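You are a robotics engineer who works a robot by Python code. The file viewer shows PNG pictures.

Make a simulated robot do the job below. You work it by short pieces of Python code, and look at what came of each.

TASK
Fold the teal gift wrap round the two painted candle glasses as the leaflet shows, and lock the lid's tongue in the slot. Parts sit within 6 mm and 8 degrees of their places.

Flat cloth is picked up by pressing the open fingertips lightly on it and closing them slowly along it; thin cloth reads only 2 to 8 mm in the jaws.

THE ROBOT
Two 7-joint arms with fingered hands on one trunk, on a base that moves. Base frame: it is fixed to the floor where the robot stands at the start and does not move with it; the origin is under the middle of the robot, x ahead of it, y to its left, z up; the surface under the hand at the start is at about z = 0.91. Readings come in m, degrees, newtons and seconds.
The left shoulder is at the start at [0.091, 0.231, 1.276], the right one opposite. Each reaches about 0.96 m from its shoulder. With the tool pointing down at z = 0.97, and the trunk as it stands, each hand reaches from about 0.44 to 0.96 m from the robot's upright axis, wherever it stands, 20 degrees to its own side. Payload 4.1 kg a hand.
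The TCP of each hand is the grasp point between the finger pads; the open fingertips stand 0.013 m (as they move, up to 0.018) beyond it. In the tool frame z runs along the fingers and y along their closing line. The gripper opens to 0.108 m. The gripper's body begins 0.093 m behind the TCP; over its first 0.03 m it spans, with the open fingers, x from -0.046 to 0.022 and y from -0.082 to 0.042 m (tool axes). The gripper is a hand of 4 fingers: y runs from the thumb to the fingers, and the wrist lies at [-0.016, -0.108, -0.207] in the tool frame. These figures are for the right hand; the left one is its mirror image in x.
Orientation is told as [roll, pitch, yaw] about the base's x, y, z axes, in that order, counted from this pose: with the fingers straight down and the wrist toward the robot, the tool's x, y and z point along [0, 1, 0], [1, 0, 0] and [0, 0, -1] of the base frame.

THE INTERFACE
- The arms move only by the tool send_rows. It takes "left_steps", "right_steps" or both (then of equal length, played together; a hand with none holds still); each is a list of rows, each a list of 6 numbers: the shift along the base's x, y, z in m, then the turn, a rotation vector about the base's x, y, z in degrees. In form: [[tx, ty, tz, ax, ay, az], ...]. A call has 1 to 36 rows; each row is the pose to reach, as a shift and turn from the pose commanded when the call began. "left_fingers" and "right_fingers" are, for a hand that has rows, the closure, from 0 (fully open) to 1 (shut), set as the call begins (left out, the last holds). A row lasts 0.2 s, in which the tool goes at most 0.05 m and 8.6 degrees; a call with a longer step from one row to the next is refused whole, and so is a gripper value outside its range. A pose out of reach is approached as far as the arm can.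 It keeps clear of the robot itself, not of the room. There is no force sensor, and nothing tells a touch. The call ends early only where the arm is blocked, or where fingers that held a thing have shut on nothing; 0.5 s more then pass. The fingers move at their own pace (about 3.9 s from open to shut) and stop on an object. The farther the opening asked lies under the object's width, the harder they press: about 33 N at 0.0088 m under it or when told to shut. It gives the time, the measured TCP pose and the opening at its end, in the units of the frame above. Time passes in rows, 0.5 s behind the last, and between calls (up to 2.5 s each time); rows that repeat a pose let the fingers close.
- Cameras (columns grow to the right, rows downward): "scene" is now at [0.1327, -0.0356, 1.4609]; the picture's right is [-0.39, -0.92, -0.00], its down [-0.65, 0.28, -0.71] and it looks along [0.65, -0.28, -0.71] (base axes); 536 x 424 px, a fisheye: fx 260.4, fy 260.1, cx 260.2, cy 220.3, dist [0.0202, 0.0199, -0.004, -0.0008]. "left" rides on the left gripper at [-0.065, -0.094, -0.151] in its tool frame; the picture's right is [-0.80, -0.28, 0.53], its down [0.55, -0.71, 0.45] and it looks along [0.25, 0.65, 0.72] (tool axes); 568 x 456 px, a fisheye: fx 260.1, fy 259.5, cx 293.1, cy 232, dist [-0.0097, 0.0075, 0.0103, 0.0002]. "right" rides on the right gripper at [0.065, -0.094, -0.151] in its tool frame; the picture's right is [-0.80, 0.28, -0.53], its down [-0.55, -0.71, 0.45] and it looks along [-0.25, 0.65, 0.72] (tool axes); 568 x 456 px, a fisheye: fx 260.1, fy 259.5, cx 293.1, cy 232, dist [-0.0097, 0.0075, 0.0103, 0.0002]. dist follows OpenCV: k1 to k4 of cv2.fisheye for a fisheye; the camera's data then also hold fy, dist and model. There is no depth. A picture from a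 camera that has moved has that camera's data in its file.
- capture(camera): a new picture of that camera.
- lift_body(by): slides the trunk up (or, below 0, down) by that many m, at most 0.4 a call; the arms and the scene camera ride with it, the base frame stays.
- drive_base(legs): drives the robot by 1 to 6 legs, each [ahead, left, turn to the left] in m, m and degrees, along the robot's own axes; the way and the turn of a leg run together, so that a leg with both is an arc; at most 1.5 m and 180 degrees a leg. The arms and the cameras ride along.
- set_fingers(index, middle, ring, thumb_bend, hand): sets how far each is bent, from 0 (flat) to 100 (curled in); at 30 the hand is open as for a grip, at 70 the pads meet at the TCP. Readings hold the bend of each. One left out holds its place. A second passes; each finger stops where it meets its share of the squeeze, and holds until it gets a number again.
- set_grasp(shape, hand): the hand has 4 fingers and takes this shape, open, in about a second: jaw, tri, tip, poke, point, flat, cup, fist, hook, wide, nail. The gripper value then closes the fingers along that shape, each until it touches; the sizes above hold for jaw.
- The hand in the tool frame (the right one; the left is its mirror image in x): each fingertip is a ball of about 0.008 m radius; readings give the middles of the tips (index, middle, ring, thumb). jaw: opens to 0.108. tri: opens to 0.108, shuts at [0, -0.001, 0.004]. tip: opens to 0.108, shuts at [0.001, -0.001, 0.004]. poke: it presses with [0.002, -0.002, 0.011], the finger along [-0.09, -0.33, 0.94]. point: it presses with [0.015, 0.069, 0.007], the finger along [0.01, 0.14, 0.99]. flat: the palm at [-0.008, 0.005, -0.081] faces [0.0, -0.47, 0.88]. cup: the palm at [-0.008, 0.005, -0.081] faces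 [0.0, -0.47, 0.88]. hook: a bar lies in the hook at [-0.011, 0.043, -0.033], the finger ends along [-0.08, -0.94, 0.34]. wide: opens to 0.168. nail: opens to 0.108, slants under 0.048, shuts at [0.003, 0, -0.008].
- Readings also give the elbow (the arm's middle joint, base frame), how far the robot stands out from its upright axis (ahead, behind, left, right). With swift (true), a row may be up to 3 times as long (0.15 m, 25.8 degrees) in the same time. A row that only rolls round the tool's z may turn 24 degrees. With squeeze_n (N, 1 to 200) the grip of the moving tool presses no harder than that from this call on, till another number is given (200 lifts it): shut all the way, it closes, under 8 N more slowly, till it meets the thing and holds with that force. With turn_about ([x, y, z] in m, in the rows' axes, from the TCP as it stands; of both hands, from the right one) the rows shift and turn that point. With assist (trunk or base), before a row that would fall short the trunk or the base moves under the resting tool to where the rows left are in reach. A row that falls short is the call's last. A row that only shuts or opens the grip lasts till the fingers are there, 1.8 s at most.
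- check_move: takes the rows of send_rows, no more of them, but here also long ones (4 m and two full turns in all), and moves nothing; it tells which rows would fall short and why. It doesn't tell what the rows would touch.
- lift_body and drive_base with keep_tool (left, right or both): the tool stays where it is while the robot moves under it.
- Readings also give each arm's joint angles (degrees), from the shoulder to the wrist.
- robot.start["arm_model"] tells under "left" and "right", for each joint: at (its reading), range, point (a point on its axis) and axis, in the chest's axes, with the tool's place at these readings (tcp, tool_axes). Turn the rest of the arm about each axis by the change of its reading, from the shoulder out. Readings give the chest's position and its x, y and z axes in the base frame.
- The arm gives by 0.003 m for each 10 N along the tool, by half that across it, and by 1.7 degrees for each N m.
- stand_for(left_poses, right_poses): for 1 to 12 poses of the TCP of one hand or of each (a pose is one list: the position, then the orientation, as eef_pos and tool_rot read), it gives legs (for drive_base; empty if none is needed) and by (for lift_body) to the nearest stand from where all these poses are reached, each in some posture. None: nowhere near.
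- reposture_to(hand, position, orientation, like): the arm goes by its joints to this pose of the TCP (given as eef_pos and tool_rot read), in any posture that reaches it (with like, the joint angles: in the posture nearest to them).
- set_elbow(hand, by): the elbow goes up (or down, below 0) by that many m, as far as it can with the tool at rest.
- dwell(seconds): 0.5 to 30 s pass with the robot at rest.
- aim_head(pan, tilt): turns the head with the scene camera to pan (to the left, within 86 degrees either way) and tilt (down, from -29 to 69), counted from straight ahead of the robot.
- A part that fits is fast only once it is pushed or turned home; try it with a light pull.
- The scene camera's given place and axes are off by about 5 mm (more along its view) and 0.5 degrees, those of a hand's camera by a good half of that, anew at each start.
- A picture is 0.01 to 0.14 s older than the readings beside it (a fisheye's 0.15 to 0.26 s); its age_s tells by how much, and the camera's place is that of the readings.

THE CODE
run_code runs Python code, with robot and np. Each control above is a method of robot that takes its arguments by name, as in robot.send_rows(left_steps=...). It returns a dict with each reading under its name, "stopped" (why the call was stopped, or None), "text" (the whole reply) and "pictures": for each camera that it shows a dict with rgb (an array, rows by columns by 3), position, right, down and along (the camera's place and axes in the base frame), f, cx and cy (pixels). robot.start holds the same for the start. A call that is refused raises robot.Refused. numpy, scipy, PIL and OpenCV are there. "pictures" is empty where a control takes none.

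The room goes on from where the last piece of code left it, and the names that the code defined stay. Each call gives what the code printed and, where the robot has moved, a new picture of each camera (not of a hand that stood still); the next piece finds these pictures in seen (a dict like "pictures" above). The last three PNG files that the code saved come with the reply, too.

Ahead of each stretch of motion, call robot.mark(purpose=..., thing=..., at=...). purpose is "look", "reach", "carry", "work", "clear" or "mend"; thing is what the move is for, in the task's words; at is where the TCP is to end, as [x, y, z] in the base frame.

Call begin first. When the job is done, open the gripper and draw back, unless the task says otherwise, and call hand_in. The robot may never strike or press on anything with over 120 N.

Request:
begin()

```text
The code runs in /workdir/runs/start0.
time_s: 0.0
left_eef_pos: [0.6657, -0.0376, 1.2182]
left_tool_rot: [0.1, 0.1, 0.0]
left_width: 0.1077
left_shape: jaw
left_bend: [30.0, 30.0, 30.0, 30.0]
left_fingertips: [[-0.0087, 0.0603, 0.0038], [0.0096, 0.0621, 0.0046], [0.0278, 0.0617, -0.0004], [0.0067, -0.0615, 0.0023]]
left_joint angles: [103.9, 36.5, -70.6, 80.2, -107.0, 84.7, -113.6]
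left_elbow: [0.4493, 0.2923, 1.3999]
right_eef_pos: [0.4772, -0.435, 1.1451]
right_tool_rot: [0.1, 0.2, -0.1]
right_width: 0.1079
right_shape: jaw
right_bend: [30.0, 30.0, 30.0, 30.0]
right_fingertips: [[0.0085, 0.0605, 0.0039], [-0.0098, 0.0618, 0.004], [-0.0282, 0.062, 0.0007], [-0.0068, -0.0609, 0.002]]
right_joint angles: [7.6, 74.1, 19.2, 139.1, 71.3, -93.8, 43.8]
right_elbow: [0.1285, -0.6083, 1.1649]
trunk travel left (down, up): [-0.757, 0.183]
robot x, y, heading: [0.0041, -0.0012, -0.1]
stands out: [0.747, 0.289, 0.362, 0.692]
chest position: [0.0041, -0.0035, 1.2507]
chest axes: [[1.0, 0.0, -0.0037], [0.0, 1.0, 0.0018], [0.0037, -0.0018, 1.0]]
head pan, tilt: [-23.1, 44.8]
at 0 s; pictures: scene, right, left
```

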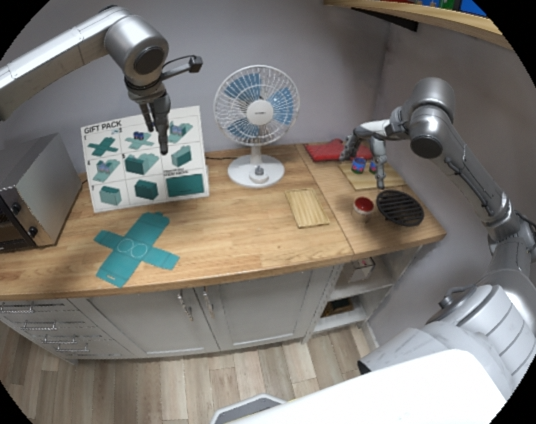

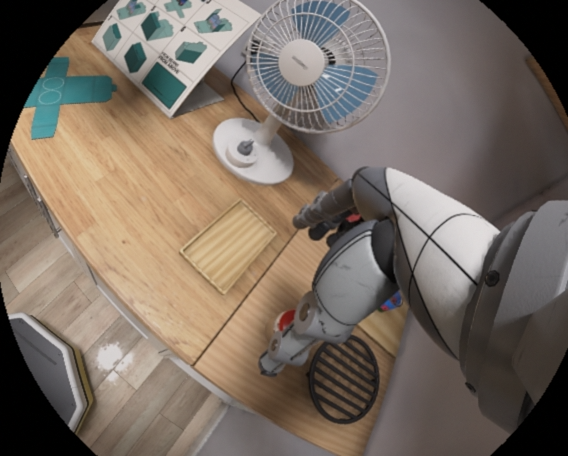

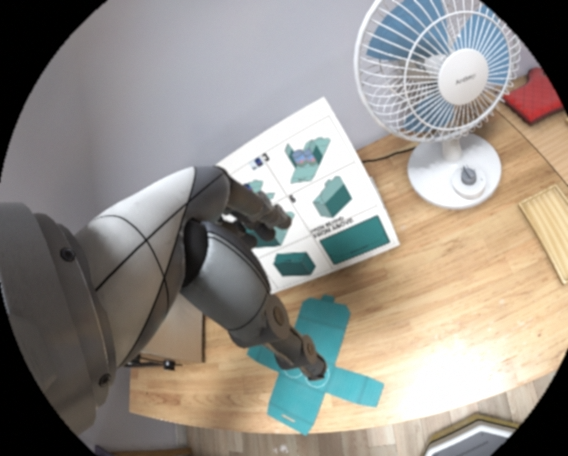

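```python
from PIL import Image
import cv2, os
print(robot.start.keys())
P=robot.start['pictures']
for k,v in P.items():
    print(k,{a:b for a,b in v.items() if a!='rgb'})
def crop(p,box,s,name):
    im=Image.fromarray(p['rgb']).crop(box)
    im=im.resize((int(im.width*s),int(im.height*s)),Image.BICUBIC); im.save(name)
crop(P['scene'],(70,95,220,220),7,'a.png')
crop(P['scene'],(80,200,200,300),8,'b.png')
crop(P['scene'],(300,120,440,240),7,'c.png')
print(robot.start['arm_model'])
```

```text
dict_keys(['stopped', 'text', 'time_s', 'left_eef_pos', 'left_tool_rot', 'left_width', 'left_shape', 'left_bend', 'left_fingertips', 'left_joint angles', 'left_elbow', 'right_eef_pos', 'right_tool_rot', 'right_width', 'right_shape', 'right_bend', 'right_fingertips', 'right_joint angles', 'right_elbow', 'trunk travel left (down, up)', 'robot x, y, heading', 'stands out', 'chest position', 'chest axes', 'head pan, tilt', 'pictures', 'arm_model'])
scene {'position': array([ 0.1327, -0.0356,  1.4609]), 'right': array([-3.918e-01, -9.201e-01, -2.000e-04]), 'down': array([-0.6514,  0.2776, -0.7062]), 'along': array([ 0.6498, -0.2765, -0.7081]), 'f': 260.4, 'cx': 260.2, 'cy': 220.3, 'fy': 260.1, 'dist': array([ 0.0202,  0.0199, -0.004 , -0.0008]), 'model': 'fisheye', 'age_s': 0.17}
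right {'position': array([ 0.3831, -0.3705,  1.2945]), 'right': array([ 0.284 , -0.7982,  0.5313]), 'down': array([-0.7061, -0.5489, -0.4473]), 'along': array([ 0.6486, -0.2482, -0.7195]), 'f': 260.1, 'cx': 293.1, 'cy': 232.0, 'fy': 259.5, 'dist': array([-0.0097,  0.0075,  0.0103,  0.0002]), 'model': 'fisheye', 'age_s': 0.185}
left {'position': array([ 0.5729, -0.1035,  1.3693]), 'right': array([-0.2839, -0.7975, -0.5323]), 'down': array([-0.7059,  0.5496, -0.4468]), 'along': array([ 0.6489,  0.2489, -0.719 ]), 'f': 260.1, 'cx': 293.1, 'cy': 232.0, 'fy': 259.5, 'dist': array([-0.0097,  0.0075,  0.0103,  0.0002]), 'model': 'fisheye', 'age_s': 0.169}
{'left': {'at': [103.92, 36.47, -70.62, 80.25, -106.99, 84.66, -113.65], 'range': [[-66.0, 170.0], [-23.0, 147.0], [-147.0, 147.0], [2.0, 144.0], [-164.0, 164.0], [-115.0, 115.0], [-172.0, 172.0]], 'point': [[0.0654, 0.168, 0.0002], [0.0864, 0.2336, 0.026], [0.1915, 0.2622, 0.0624], [0.4438, 0.2984, 0.1512], [0.5105, 0.215, 0.1785], [0.547, -0.0159, 0.1807], [0.5804, -0.016, 0.137]], 'axis': [[0.0011, -0.9559, -0.2938], [-0.2439, -0.2851, 0.9269], [-0.9151, -0.2489, -0.3174], [0.3367, -0.0382, -0.9408], [-0.3738, 0.9116, -0.1708], [0.7281, 0.4025, 0.5548], [-0.6069, 0.0022, 0.7948]], 'slides': [False, False, False, False, False, False, False], 'tcp': [0.6565, -0.0326, -0.0255], 'tool_axes': [[0.0001, 1.0, -0.0027], [1.0, 0.0, 0.0063], [0.0063, -0.0027, -1.0]]}, 'right': {'at': [7.6, 74.07, 19.15, 139.13, 71.29, -93.8, 43.79], 'range': [[-66.0, 170.0], [-23.0, 147.0], [-147.0, 147.0], [2.0, 144.0], [-164.0, 164.0], [-115.0, 115.0], [-172.0, 172.0]], 'point': [[0.0654, -0.1634, 0.0008], [0.0683, -0.2369, 0.0012], [0.0767, -0.3472, -0.0296], [0.1246, -0.6064, -0.0876], [0.2038, -0.5544, -0.0312], [0.3592, -0.4461, 0.1058], [0.3926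, -0.4462, 0.062]], 'axis': [[-0.0011, -0.9548, 0.2973], [-0.9907, -0.0393, -0.1299], [0.0732, -0.9607, -0.2678], [-0.433, -0.2725, 0.8592], [0.5324, 0.6918, 0.4877], [0.55, -0.7208, 0.4219], [0.6067, -0.0023, -0.7949]], 'slides': [False, False, False, False, False, False, False], 'tcp': [0.4687, -0.4305, -0.1006], 'tool_axes': [[0.0002, 1.0, -0.0028], [1.0, -0.0001, 0.0062], [0.0062, -0.0028, -1.0]]}}
at 0 s; pictures: a.png, b.png, c.png
```

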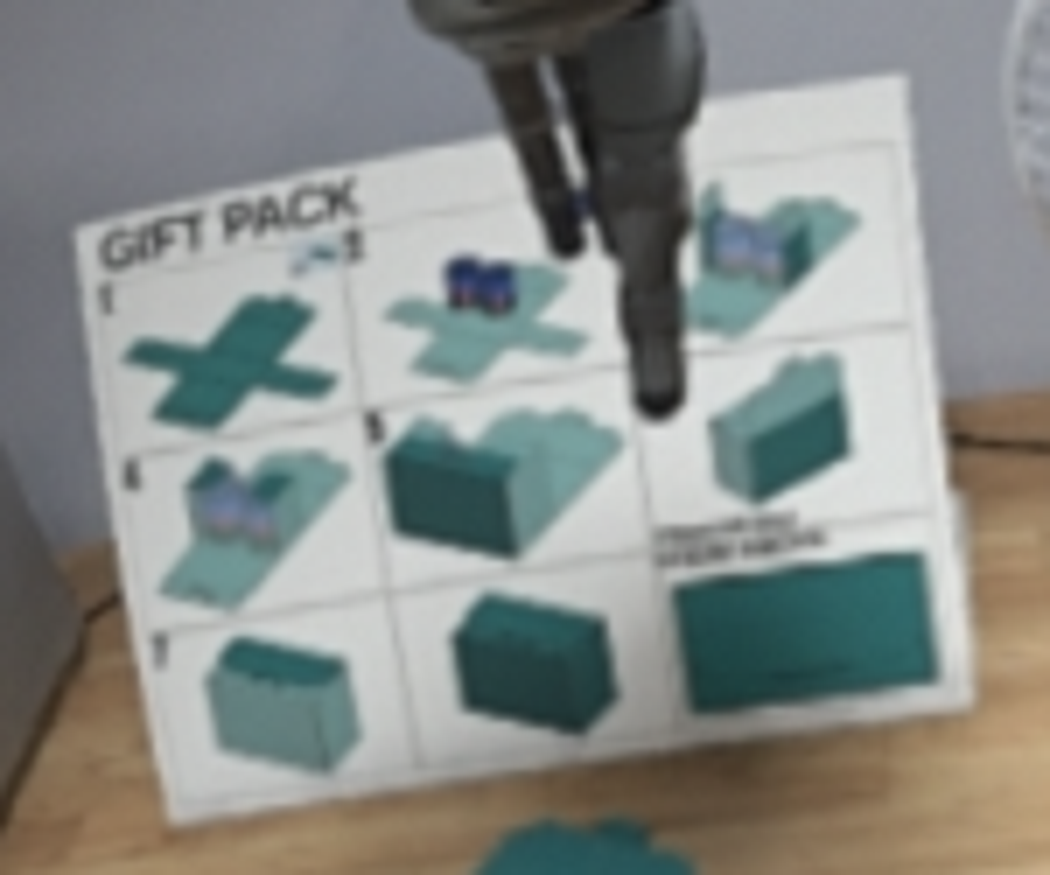

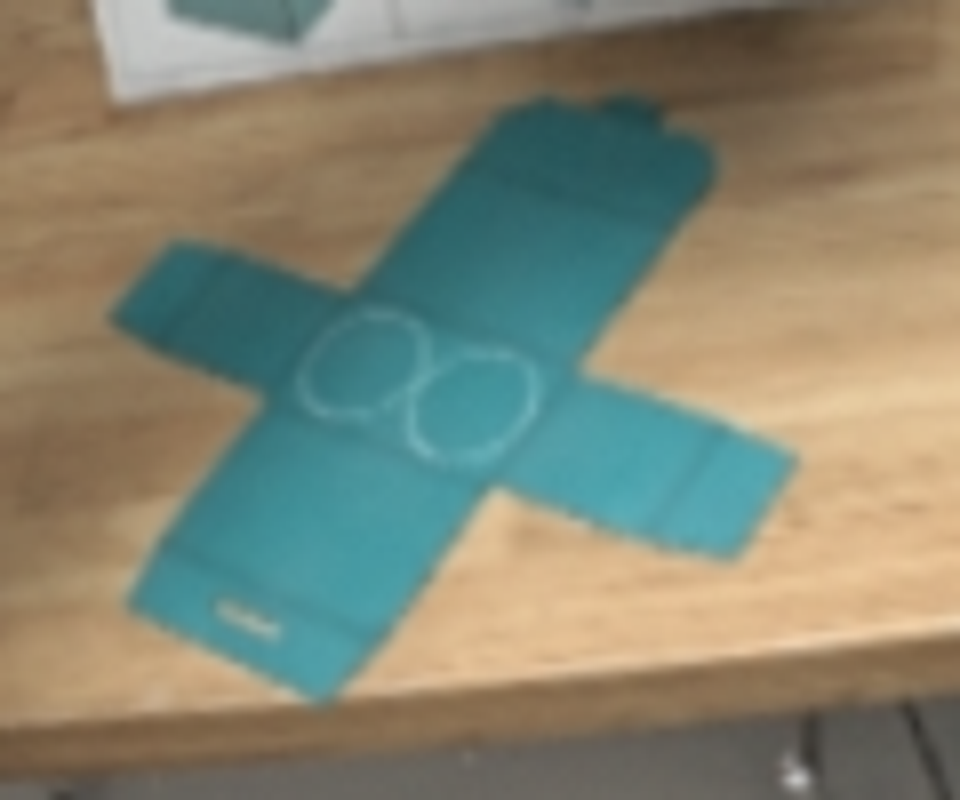

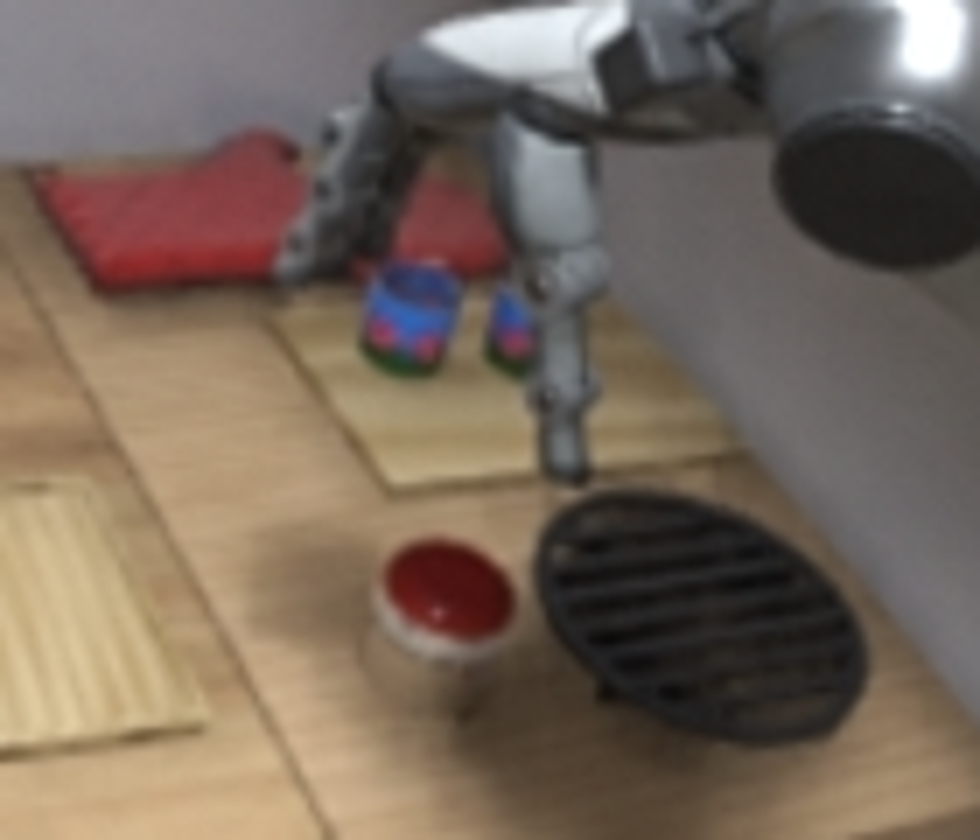

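```python
def ray(p,u,v):
    x=(u-p['cx'])/p['f']; y=(v-p['cy'])/p['fy']
    td=np.hypot(x,y); k=p['dist']; th=td
    for _ in range(20):
        f=th*(1+k[0]*th**2+k[1]*th**4+k[2]*th**6+k[3]*th**8)-td
        df=1+3*k[0]*th**2+5*k[1]*th**4+7*k[2]*th**6+9*k[3]*th**8
        th-=f/df
    s=np.sin(th)/max(td,1e-9)
    return x*s*np.array(p['right'])+y*s*np.array(p['down'])+np.cos(th)*np.array(p['along'])
def hit(p,u,v,z):
    r=ray(p,u,v); o=np.array(p['position']); return o+r*(z-o[2])/r[2]
def proj(p,X):
    X=np.asarray(X,float); d=X-np.array(p['position'])
    x=d@p['right']; y=d@p['down']; z=d@p['along']
    r=np.hypot(x,y); th=np.arctan2(r,z); k=p['dist']
    td=th*(1+k[0]*th**2+k[1]*th**4+k[2]*th**6+k[3]*th**8)
    s=td/np.maximum(r,1e-9)
    return np.stack([p['cx']+p['f']*x*s,p['cy']+p['fy']*y*s],-1)
def sample(p,X):
    uv=proj(p,X).astype(np.float32)
    return cv2.remap(p['rgb'],uv[...,0],uv[...,1],cv2.INTER_CUBIC)
def top(p,x0,x1,y0,y1,z,res=0.0005,grid=0.05):
    xs=np.arange(x1,x0,-res); ys=np.arange(y1,y0,-res)
    Xg,Yg=np.meshgrid(xs,ys,indexing='ij')
    im=sample(p,np.stack([Xg,Yg,np.full_like(Xg,z)],-1)).copy()
    if grid:
        for gx in np.arange(np.ceil(x0/grid)*grid,x1,grid):
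            r=int(round((x1-gx)/res)); cv2.line(im,(0,r),(12,r),(255,255,0),1); cv2.putText(im,'%.2f'%gx,(14,r+4),0,0.4,(255,255,0),1)
            for gy in np.arange(np.ceil(y0/grid)*grid,y1,grid):
                c=int(round((y1-gy)/res)); cv2.drawMarker(im,(c,r),(255,255,0),cv2.MARKER_CROSS,5,1)
        for gy in np.arange(np.ceil(y0/grid)*grid,y1,grid):
            c=int(round((y1-gy)/res)); cv2.putText(im,'%.2f'%gy,(c-15,12),0,0.4,(255,255,0),1)
    return im
def tri(obs):
    A=np.zeros((3,3));b=np.zeros(3)
    for p,u,v in obs:
        r=ray(p,u,v);M=np.eye(3)-np.outer(r,r);A+=M;b+=M@p['position']
    X=np.linalg.solve(A,b)
    return X,[np.linalg.norm(np.cross(X-p['position'],ray(p,u,v))) for p,u,v in obs]
def view(p,center,fov=30,n=900,up=(0,0,1)):
    a=np.array(center,float)-p['position'];a/=np.linalg.norm(a)
    r=np.cross(a,up);r/=np.linalg.norm(r);d=np.cross(a,r)
    t=np.linspace(-1,1,n)*np.tan(np.radians(fov/2))
    U,V=np.meshgrid(t,t)
    return sample(p,p['position']+a+U[...,None]*r+V[...,None]*d)
def save(im,n): Image.fromarray(im).save(n)
save(top(P['scene'],0.35,1.0,-0.3,0.5,0.91,0.0008),'a.png')
save(top(P['left'],0.35,1.0,-0.3,0.5,0.91,0.0008),'b.png')
save(view(P['left'],hit(P['left'],300,210,0.97),60),'c.png')
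```

```text
at 0 s; pictures: a.png, b.png, c.png
```

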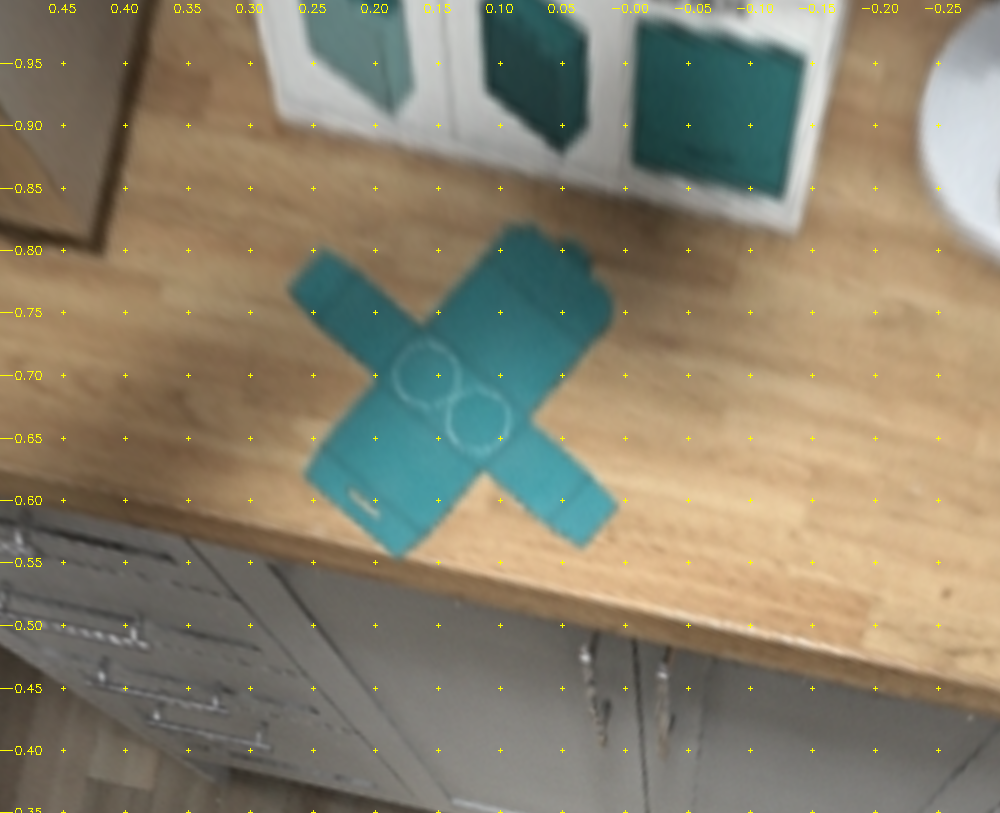

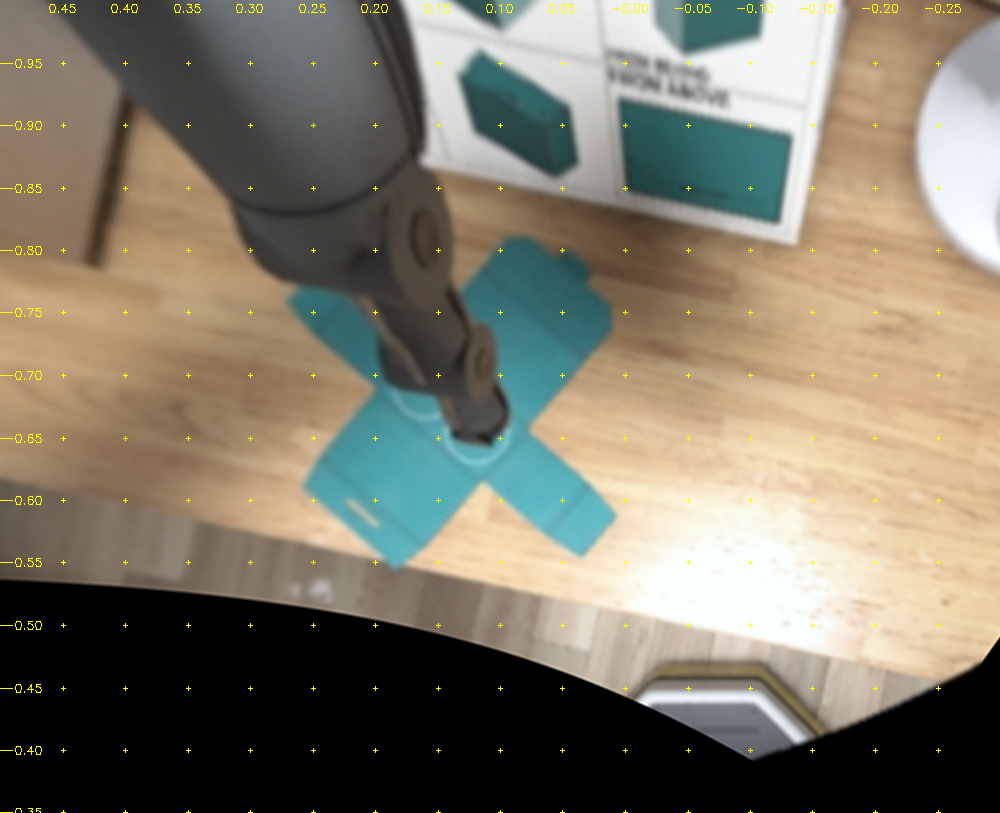

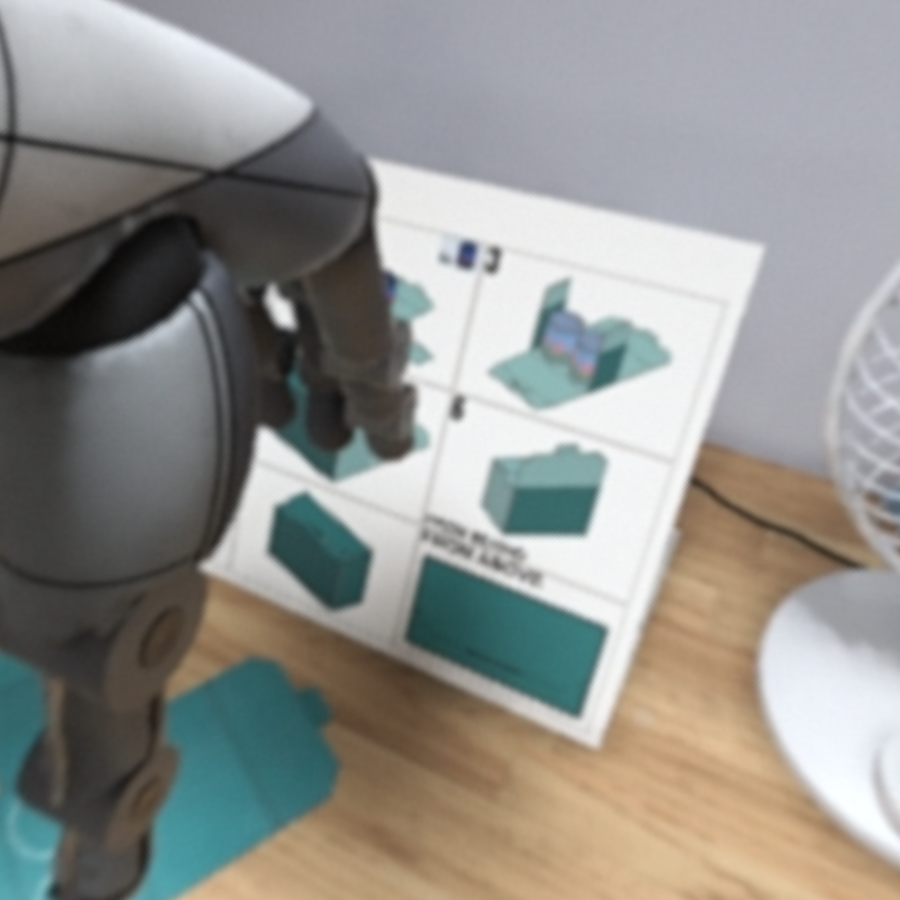

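```python
for k,n in zip(['scene','left','right'],'abc'):
    save(top(P[k],0.52,0.86,-0.03,0.31,0.91,0.00035),n+'.png')
```

```text
at 0 s; pictures: a.png, b.png, c.png
```

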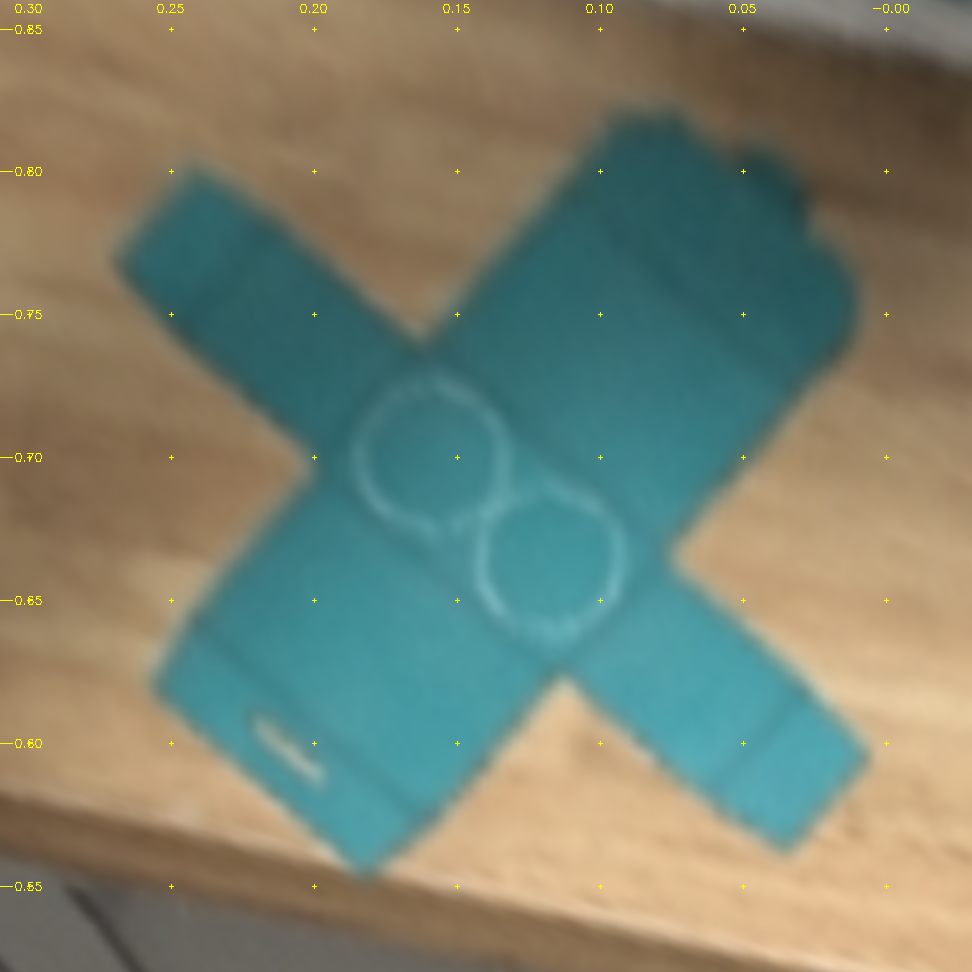

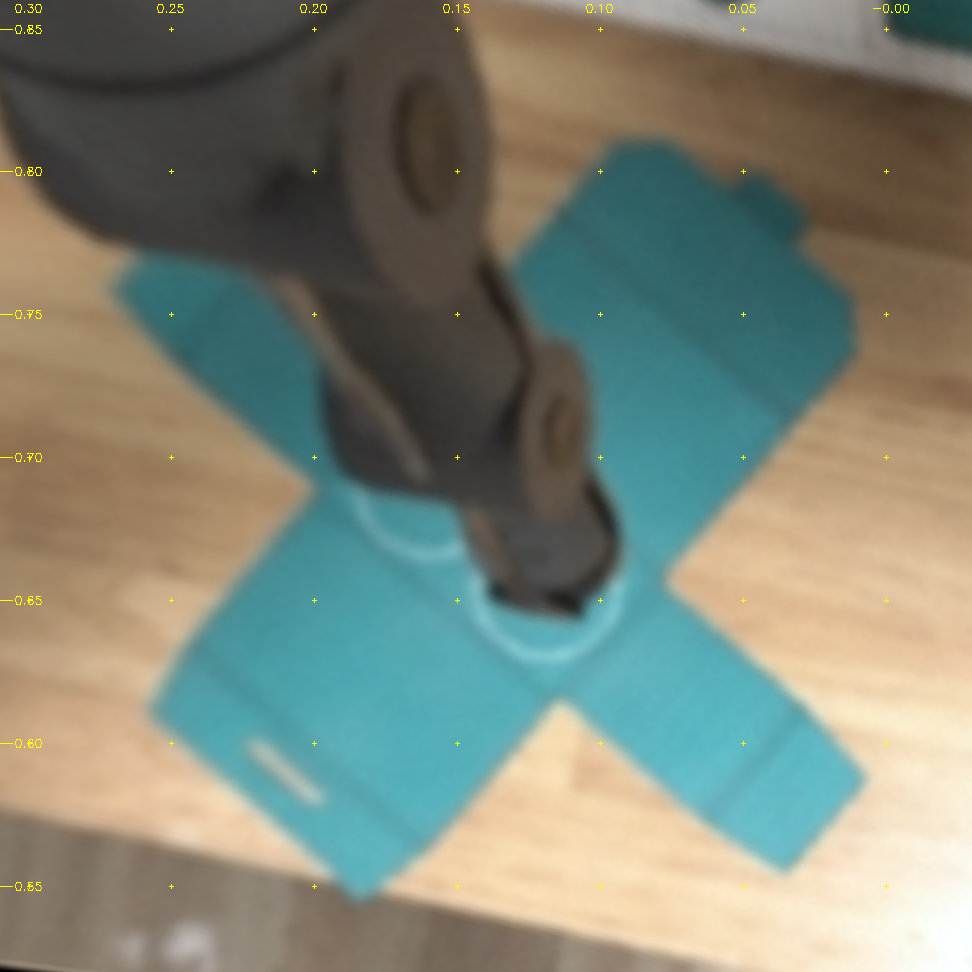

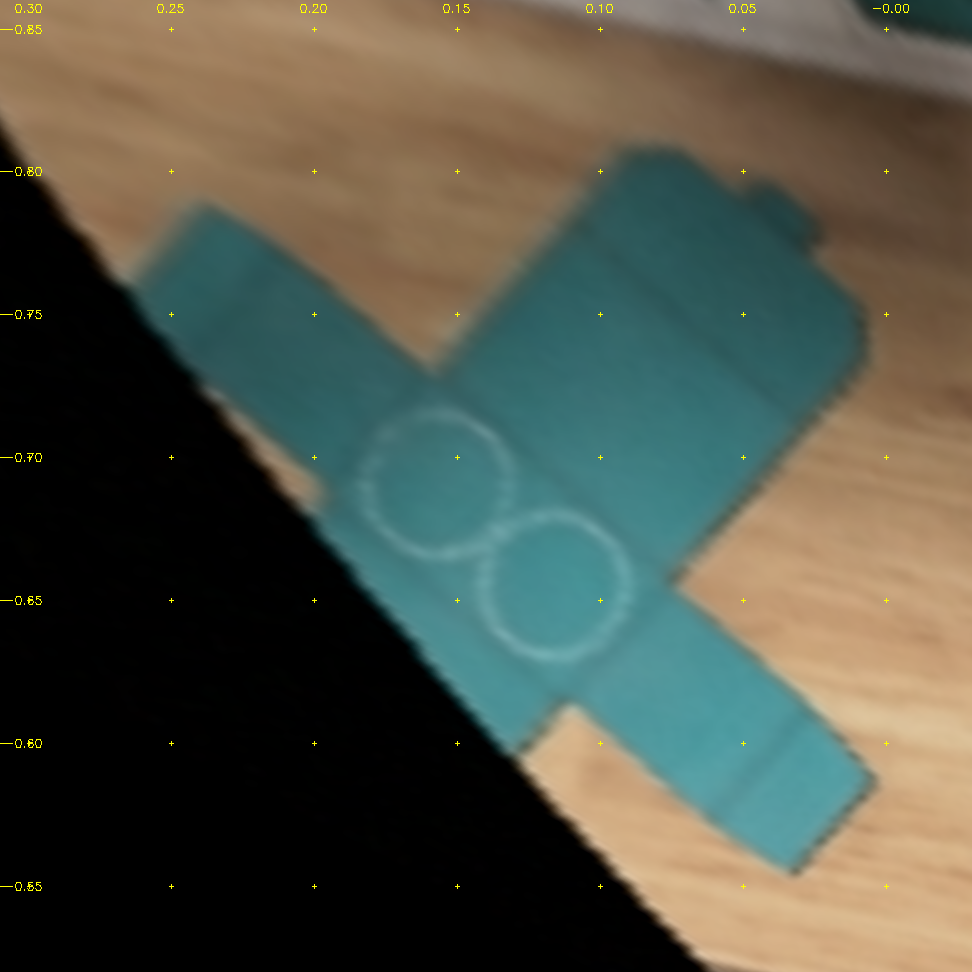

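```python
S=P['scene'];L=P['left'];Rr=P['right']
print('leaflet TR',tri([(S,70+905/7-.5,95+75/7-.5),(L,324,97)]))
print('leaflet BR',tri([(S,70+972/7-.5,95+706/7-.5),(L,399,244),(Rr,171,117)]))
print('leaflet BL',hit(S,70+170/7-.5,95+827/7-.5,0.91))
print('glass bottom front',hit(S,300+400/7-.5,120+375/7-.5,0.915))
save(top(S,0.25,1.0,-1.1,-0.3,0.91,0.0008),'a.png')
save(top(Rr,0.25,1.0,-1.1,-0.3,0.91,0.0008),'b.png')
crop(S,(0,0,536,424),2,'c.png')
```

```text
leaflet TR (array([ 0.9304062 , -0.16540043,  1.18346375]), [np.float64(0.0011466035169200941), np.float64(0.0011488982968351537)])
leaflet BR (array([ 0.80482592, -0.13642213,  0.91438673]), [np.float64(0.003447184608199674), np.float64(0.0015982605424443934), np.float64(0.002490665844944593)])
leaflet BL [0.90480893 0.2770142  0.91      ]
glass bottom front [ 0.72503585 -0.69292456  0.915     ]
at 0 s; pictures: a.png, b.png, c.png
```

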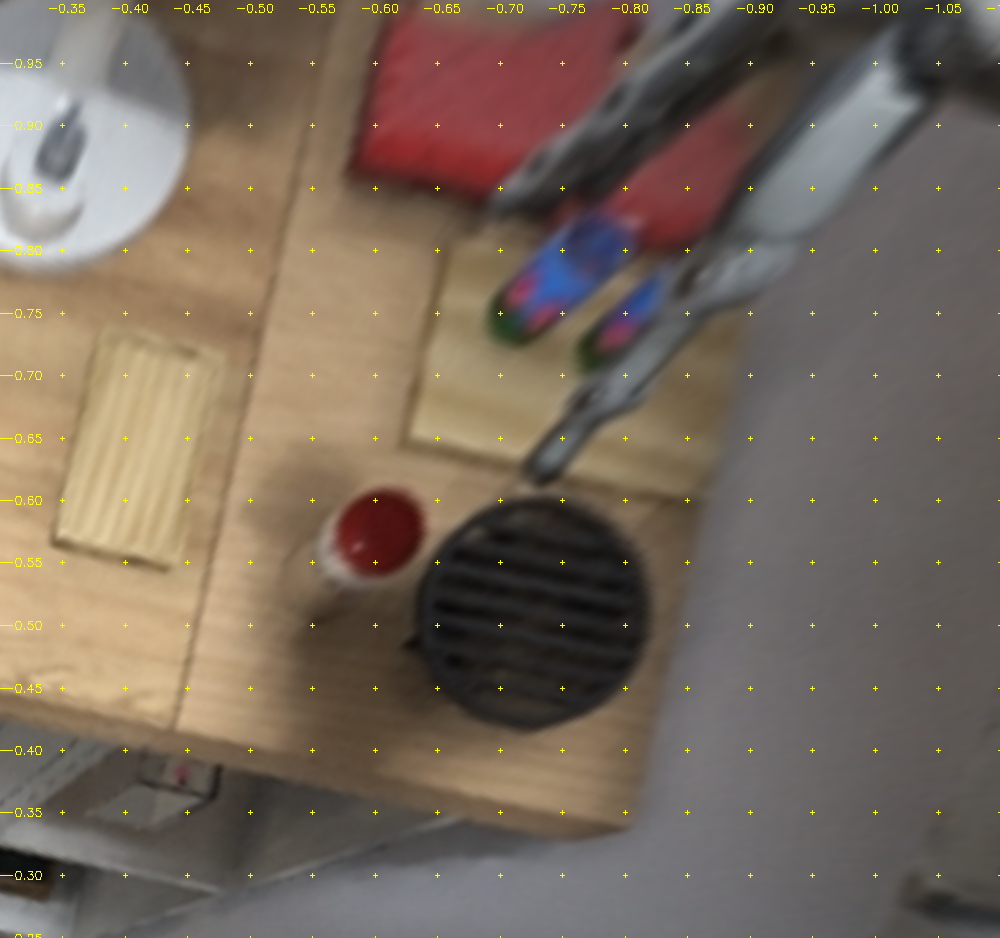

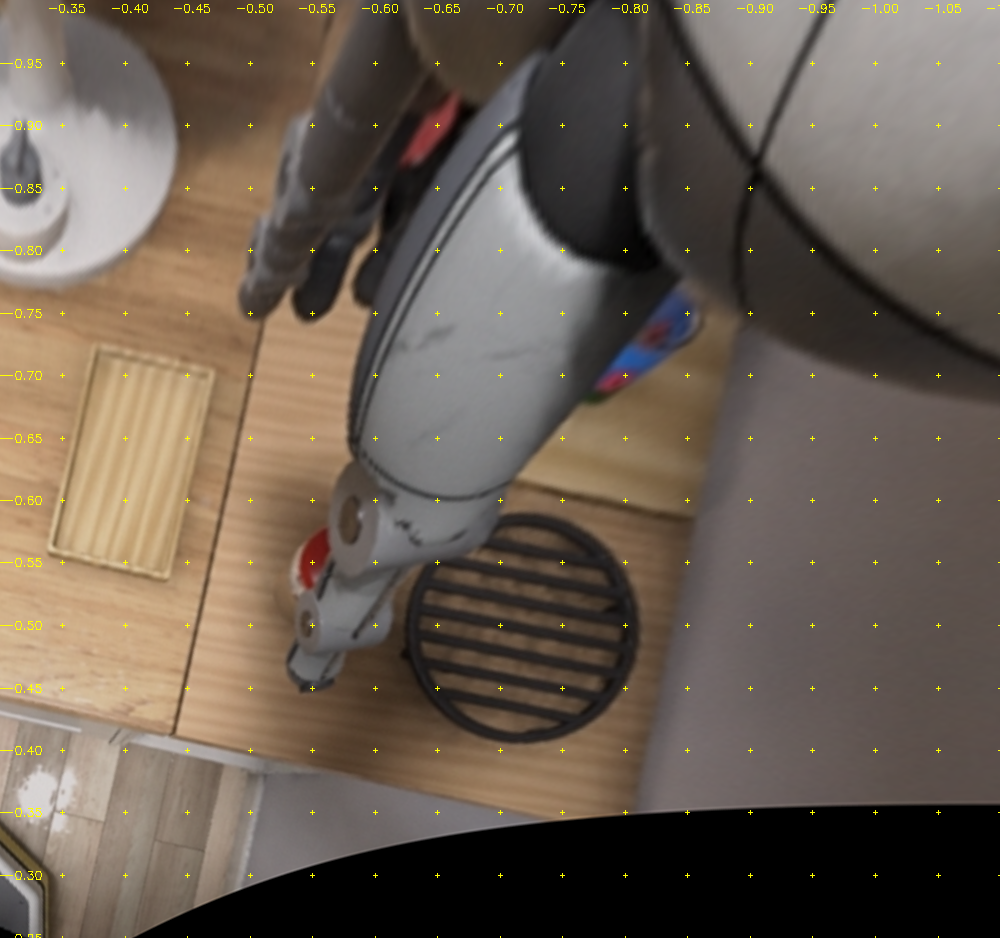

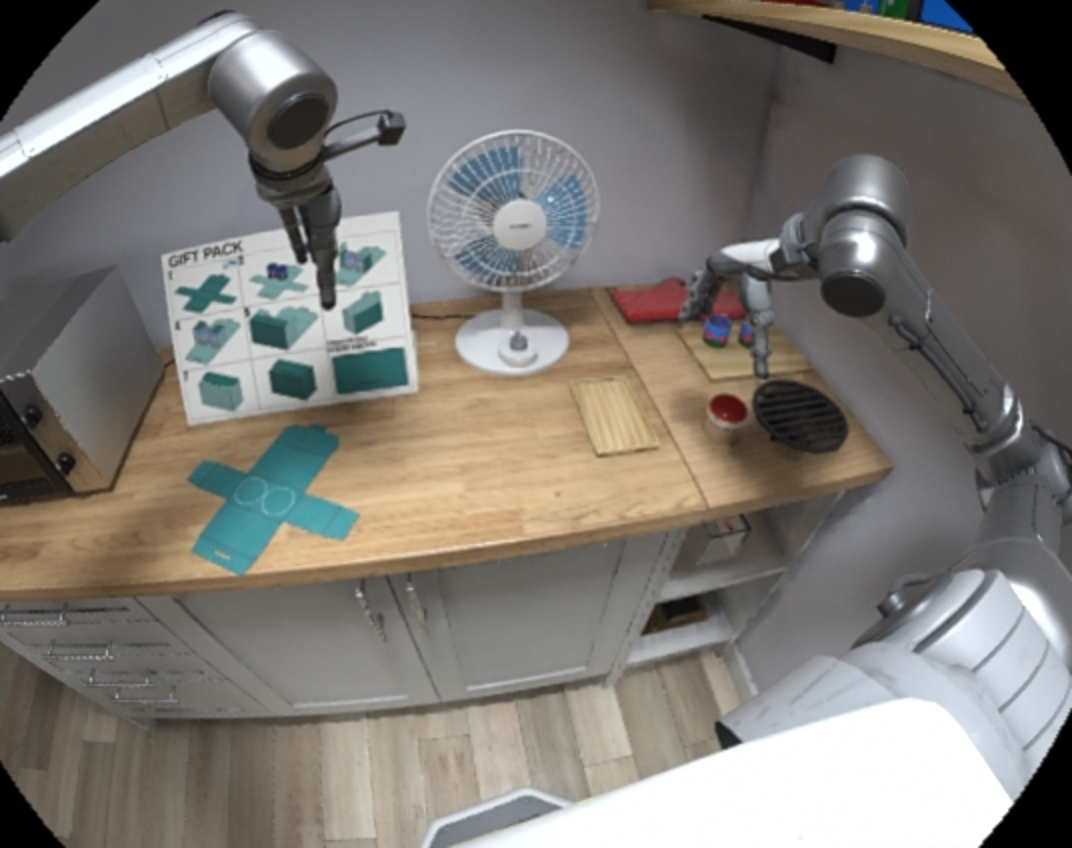

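```python
from scipy.spatial.transform import Rotation as Ro, Slerp
R0=np.array([[0,1,0],[1,0,0],[0,0,-1.]]).T
def RPY(r,p,y): return Ro.from_euler('xyz',[r,p,y],degrees=True).as_matrix()@R0
def toRPY(R): return Ro.from_matrix(R@R0.T).as_euler('xyz',degrees=True)
np.set_printoptions(precision=4,suppress=True,linewidth=160)
last=robot.start
def meas(h,r=None):
    r=r or last
    return np.array(r[h+'_eef_pos'],float),RPY(*r[h+'_tool_rot'])
cmd={h:meas(h) for h in('left','right')}
def rel(h,poses):
    p0,Q0=cmd[h]
    return [list(map(float,np.r_[p-p0,Ro.from_matrix(Q@Q0.T).as_rotvec(degrees=True)])) for p,Q in poses]
def dense(start,wps,v=0.04,w=7.0,n=None,blend=0.25):
    pts=[start]+[(np.array(p,float),Q) for p,Q in wps]
    c=[0]
    for (a,A),(b,B) in zip(pts[:-1],pts[1:]):
        c.append(c[-1]+max(np.linalg.norm(b-a)/v,np.degrees(Ro.from_matrix(B@A.T).magnitude())/w,1e-4))
    c=np.array(c);T=c[-1]
    if n is None: n=int(np.ceil(T+2))
    sl=Slerp(c,Ro.from_matrix([Q for _,Q in pts]));PP=np.array([p for p,_ in pts])
    vel=np.minimum(1,np.minimum(np.arange(1,n+1),np.arange(n,0,-1))/3.0); s=np.cumsum(vel)/vel.sum()*T
    out=[]
    for t in s:
        b=min(blend*4,t,T-t) if len(pts)>2 else 0
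        ts=np.clip(t+np.linspace(-b,b,9),0,T)
        out.append((np.array([np.interp(ts,c,PP[:,i]).mean() for i in range(3)]),sl(ts).mean().as_matrix()))
    return out
def status(r,hs=('left','right')):
    print('t',r['time_s'],'stopped',r['stopped'])
    for h in hs:
        print(h,r[h+'_eef_pos'],r[h+'_tool_rot'],'w',r[h+'_width'],'err mm',np.round((meas(h,r)[0]-cmd[h][0])*1000,1),'bend',r[h+'_bend'],'q',r[h+'_joint angles'],'elb',r[h+'_elbow'])
def play(left=None,right=None,quiet=False,**kw):
    global last
    d={h:list(x) for h,x in(('left',left),('right',right)) if x is not None}
    n=max(len(x) for x in d.values())
    for h in d: d[h]+= [d[h][-1]]*(n-len(d[h]))
    for i in range(0,n,36):
        a={h+'_steps':rel(h,d[h][i:i+36]) for h in d}
        r=robot.send_rows(**a,**(kw if i==0 else {})); last=r
        for h in d: cmd[h]=d[h][i:i+36][-1]
        if r['stopped']:
            print(r['text'])
            for h in d: cmd[h]=meas(h)
            break
    if not quiet: status(r,list(d))
    return r
def go(h,wps,v=0.04,w=7.0,n=None,blend=0.25,f=None,**kw):
    if f is not None: kw[h+'_fingers']=f
    return play(**{h:dense(cmd[h],wps,v,w,n,blend)},**kw)
def chk(h,wps):
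    r=robot.check_move(**{h+'_steps':rel(h,[(np.array(p,float),Q) for p,Q in wps])}); print(r['text']); return r
chk('left',[([0.75,0.21,1.01],RPY(0,0,-15))])
chk('right',[([0.70,-0.68,1.08],RPY(0,0,-41)),([0.735,-0.71,0.96],RPY(0,0,-41)),([0.715,-0.785,0.96],RPY(0,0,-41))])
chk('right',[([0.69,0.157,1.08],RPY(0,0,-41)),([0.69,0.157,0.96],RPY(0,0,-41))])
print(robot.stand_for(right_poses=[[0.735,-0.71,0.96,0,0,-35],[0.715,-0.785,0.96,0,0,-35],[0.715,-0.785,1.06,0,0,-35],[0.69,0.157,0.96,0,0,-10],[0.655,0.117,0.96,0,0,-30]])['text'])
print('base front',hit(Rr,92,400,0.2),hit(Rr,78,345,0.2),hit(Rr,25,315,0.2), tri([(Rr,92,400),(L,521,424)]))
```

```text
every row is in reach
left fingertips at the last pose, as now bent (base frame): [[0.805, 0.187, 1.008], [0.811, 0.205, 1.008], [0.816, 0.223, 1.012], [0.691, 0.234, 1.01]]
every row is in reach
right fingertips at the last pose, as now bent (base frame): [[0.766, -0.817, 0.957], [0.754, -0.832, 0.957], [0.742, -0.845, 0.961], [0.663, -0.749, 0.958]]
every row is in reach
right fingertips at the last pose, as now bent (base frame): [[0.741, 0.125, 0.957], [0.729, 0.11, 0.957], [0.717, 0.097, 0.961], [0.638, 0.193, 0.958]]
legs: [[0.15, -0.075, 0.0]]
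by: 0.0
base front [ 0.142  -0.2756  0.2   ] [ 0.2953 -0.1309  0.2   ] [0.2559 0.1162 0.2   ] (array([ 0.1217, -0.2682,  0.0843]), [np.float64(0.0056417747965480615), np.float64(0.005640348642203941)])
at 0 s; pictures: scene
```

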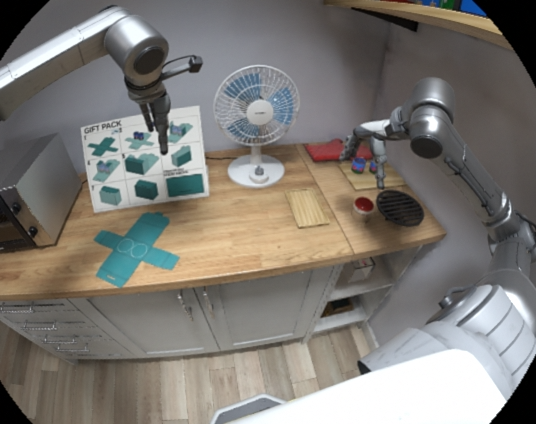

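```python
robot.mark(purpose='reach',thing='first painted candle glass',at=[0.69,-0.669,1.07])
a=dense(cmd['left'],[([0.745,0.215,1.01],RPY(0,0,-15))],n=12)
b=dense(cmd['right'],[([0.69,-0.669,1.07],RPY(0,0,-41))],n=12)
r=play(left=a,right=b)
print(r['text'])
```

```text
t 3.6 stopped None
left [0.7434, 0.2177, 1.0134] [0.0, -0.2, -14.7] w 0.1077 err mm [-1.6  2.7  3.4] bend [30.0, 30.0, 30.0, 30.0] q [75.1, 58.8, -72.4, 79.4, -104.6, 50.8, -152.7] elb [0.3915, 0.4766, 1.2643]
right [0.6891, -0.6678, 1.0708] [-0.2, 0.0, -40.7] w 0.1079 err mm [-0.9  1.2  0.8] bend [30.0, 30.0, 30.0, 30.0] q [39.4, 65.2, -16.1, 77.6, 41.6, -81.9, 45.5] elb [0.2718, -0.5573, 1.1616]
time_s: 3.6
left_eef_pos: [0.7434, 0.2177, 1.0134]
left_tool_rot: [0.0, -0.2, -14.7]
left_width: 0.1077
left_shape: jaw
left_bend: [30.0, 30.0, 30.0, 30.0]
left_fingertips: [[-0.0087, 0.0603, 0.0038], [0.0096, 0.0621, 0.0046], [0.0278, 0.0617, -0.0004], [0.0067, -0.0615, 0.0023]]
left_joint angles: [75.1, 58.8, -72.4, 79.4, -104.6, 50.8, -152.7]
left_elbow: [0.3915, 0.4766, 1.2643]
right_eef_pos: [0.6891, -0.6678, 1.0708]
right_tool_rot: [-0.2, 0.0, -40.7]
right_width: 0.1079
right_shape: jaw
right_bend: [30.0, 30.0, 30.0, 30.0]
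right_fingertips: [[0.0085, 0.0605, 0.0039], [-0.0098, 0.0618, 0.004], [-0.0282, 0.062, 0.0007], [-0.0068, -0.0609, 0.002]]
right_joint angles: [39.4, 65.2, -16.1, 77.6, 41.6, -81.9, 45.5]
right_elbow: [0.2718, -0.5573, 1.1616]
left joints allow a turn about the tool's z of: [10.0, -140.0]
right joints allow a turn about the tool's z of: [80.0, -70.0]
trunk travel left (down, up): [-0.757, 0.183]
robot x, y, heading: [0.0041, -0.0012, -0.1]
stands out: [0.828, 0.289, 0.549, 0.744]
chest position: [0.0059, -0.0016, 1.2504]
chest axes: [[1.0, 0.0001, -0.0045], [-0.0001, 1.0, 0.0009], [0.0045, -0.0009, 1.0]]
head pan, tilt: [-23.1, 44.8]
at 4 s; pictures: scene, right, left
```

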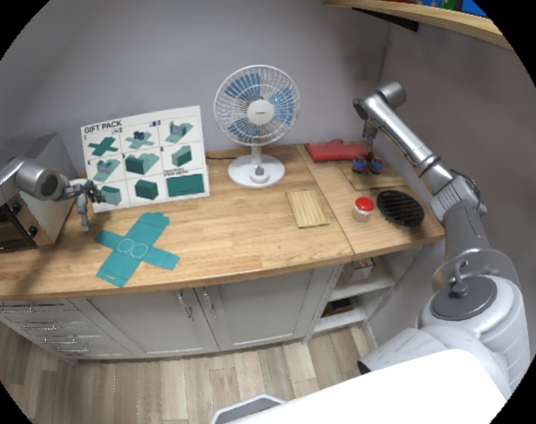

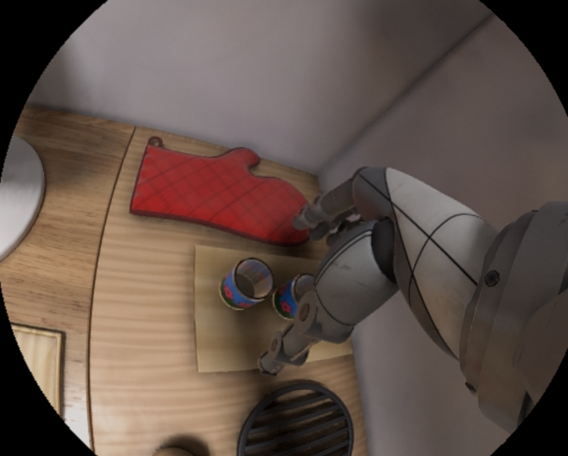

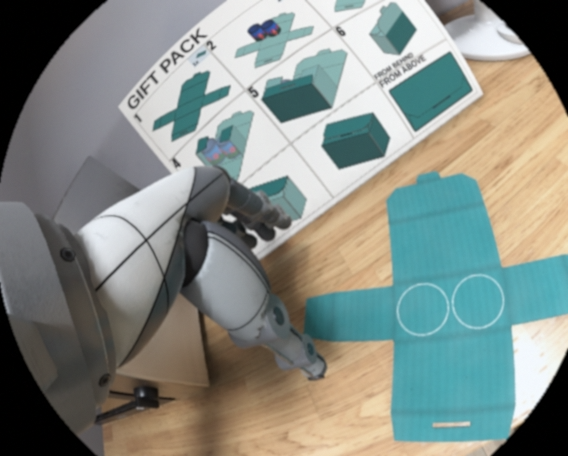

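```python
c=robot.capture(camera='left'); print(c.keys()); print(c['text'][:600])
L1=c['pictures']['left']; R1=robot.capture(camera='right')['pictures']['right']; S1=robot.capture(camera='scene')['pictures']['scene']
print(L1['position'],seen['left']['position'])
BL=np.array([0.895,0.277,0.912]);BR=np.array([0.805,-0.136,0.912]);TR=np.array([0.930,-0.165,1.183])
def leaf(p,a0=0,a1=1,b0=0,b1=1,W=1400):
    H=int(W*(b1-b0)/(a1-a0)*0.707)
    A,B=np.meshgrid(np.linspace(a0,a1,W),np.linspace(b1,b0,H))
    return sample(p,BL+A[...,None]*(BR-BL)+B[...,None]*(TR-BR))
save(leaf(L1),'a.png')
save(leaf(L1,0.3,1,0,0.42),'b.png')
save(top(L1,0.52,0.86,-0.03,0.31,0.91,0.0003),'c.png')
```

```text
dict_keys(['stopped', 'text', 'taken', 'pictures'])
taken
[0.6362 0.1768 1.1648] [0.6362 0.1768 1.1648]
at 4 s; pictures: a.png, b.png, c.png
```

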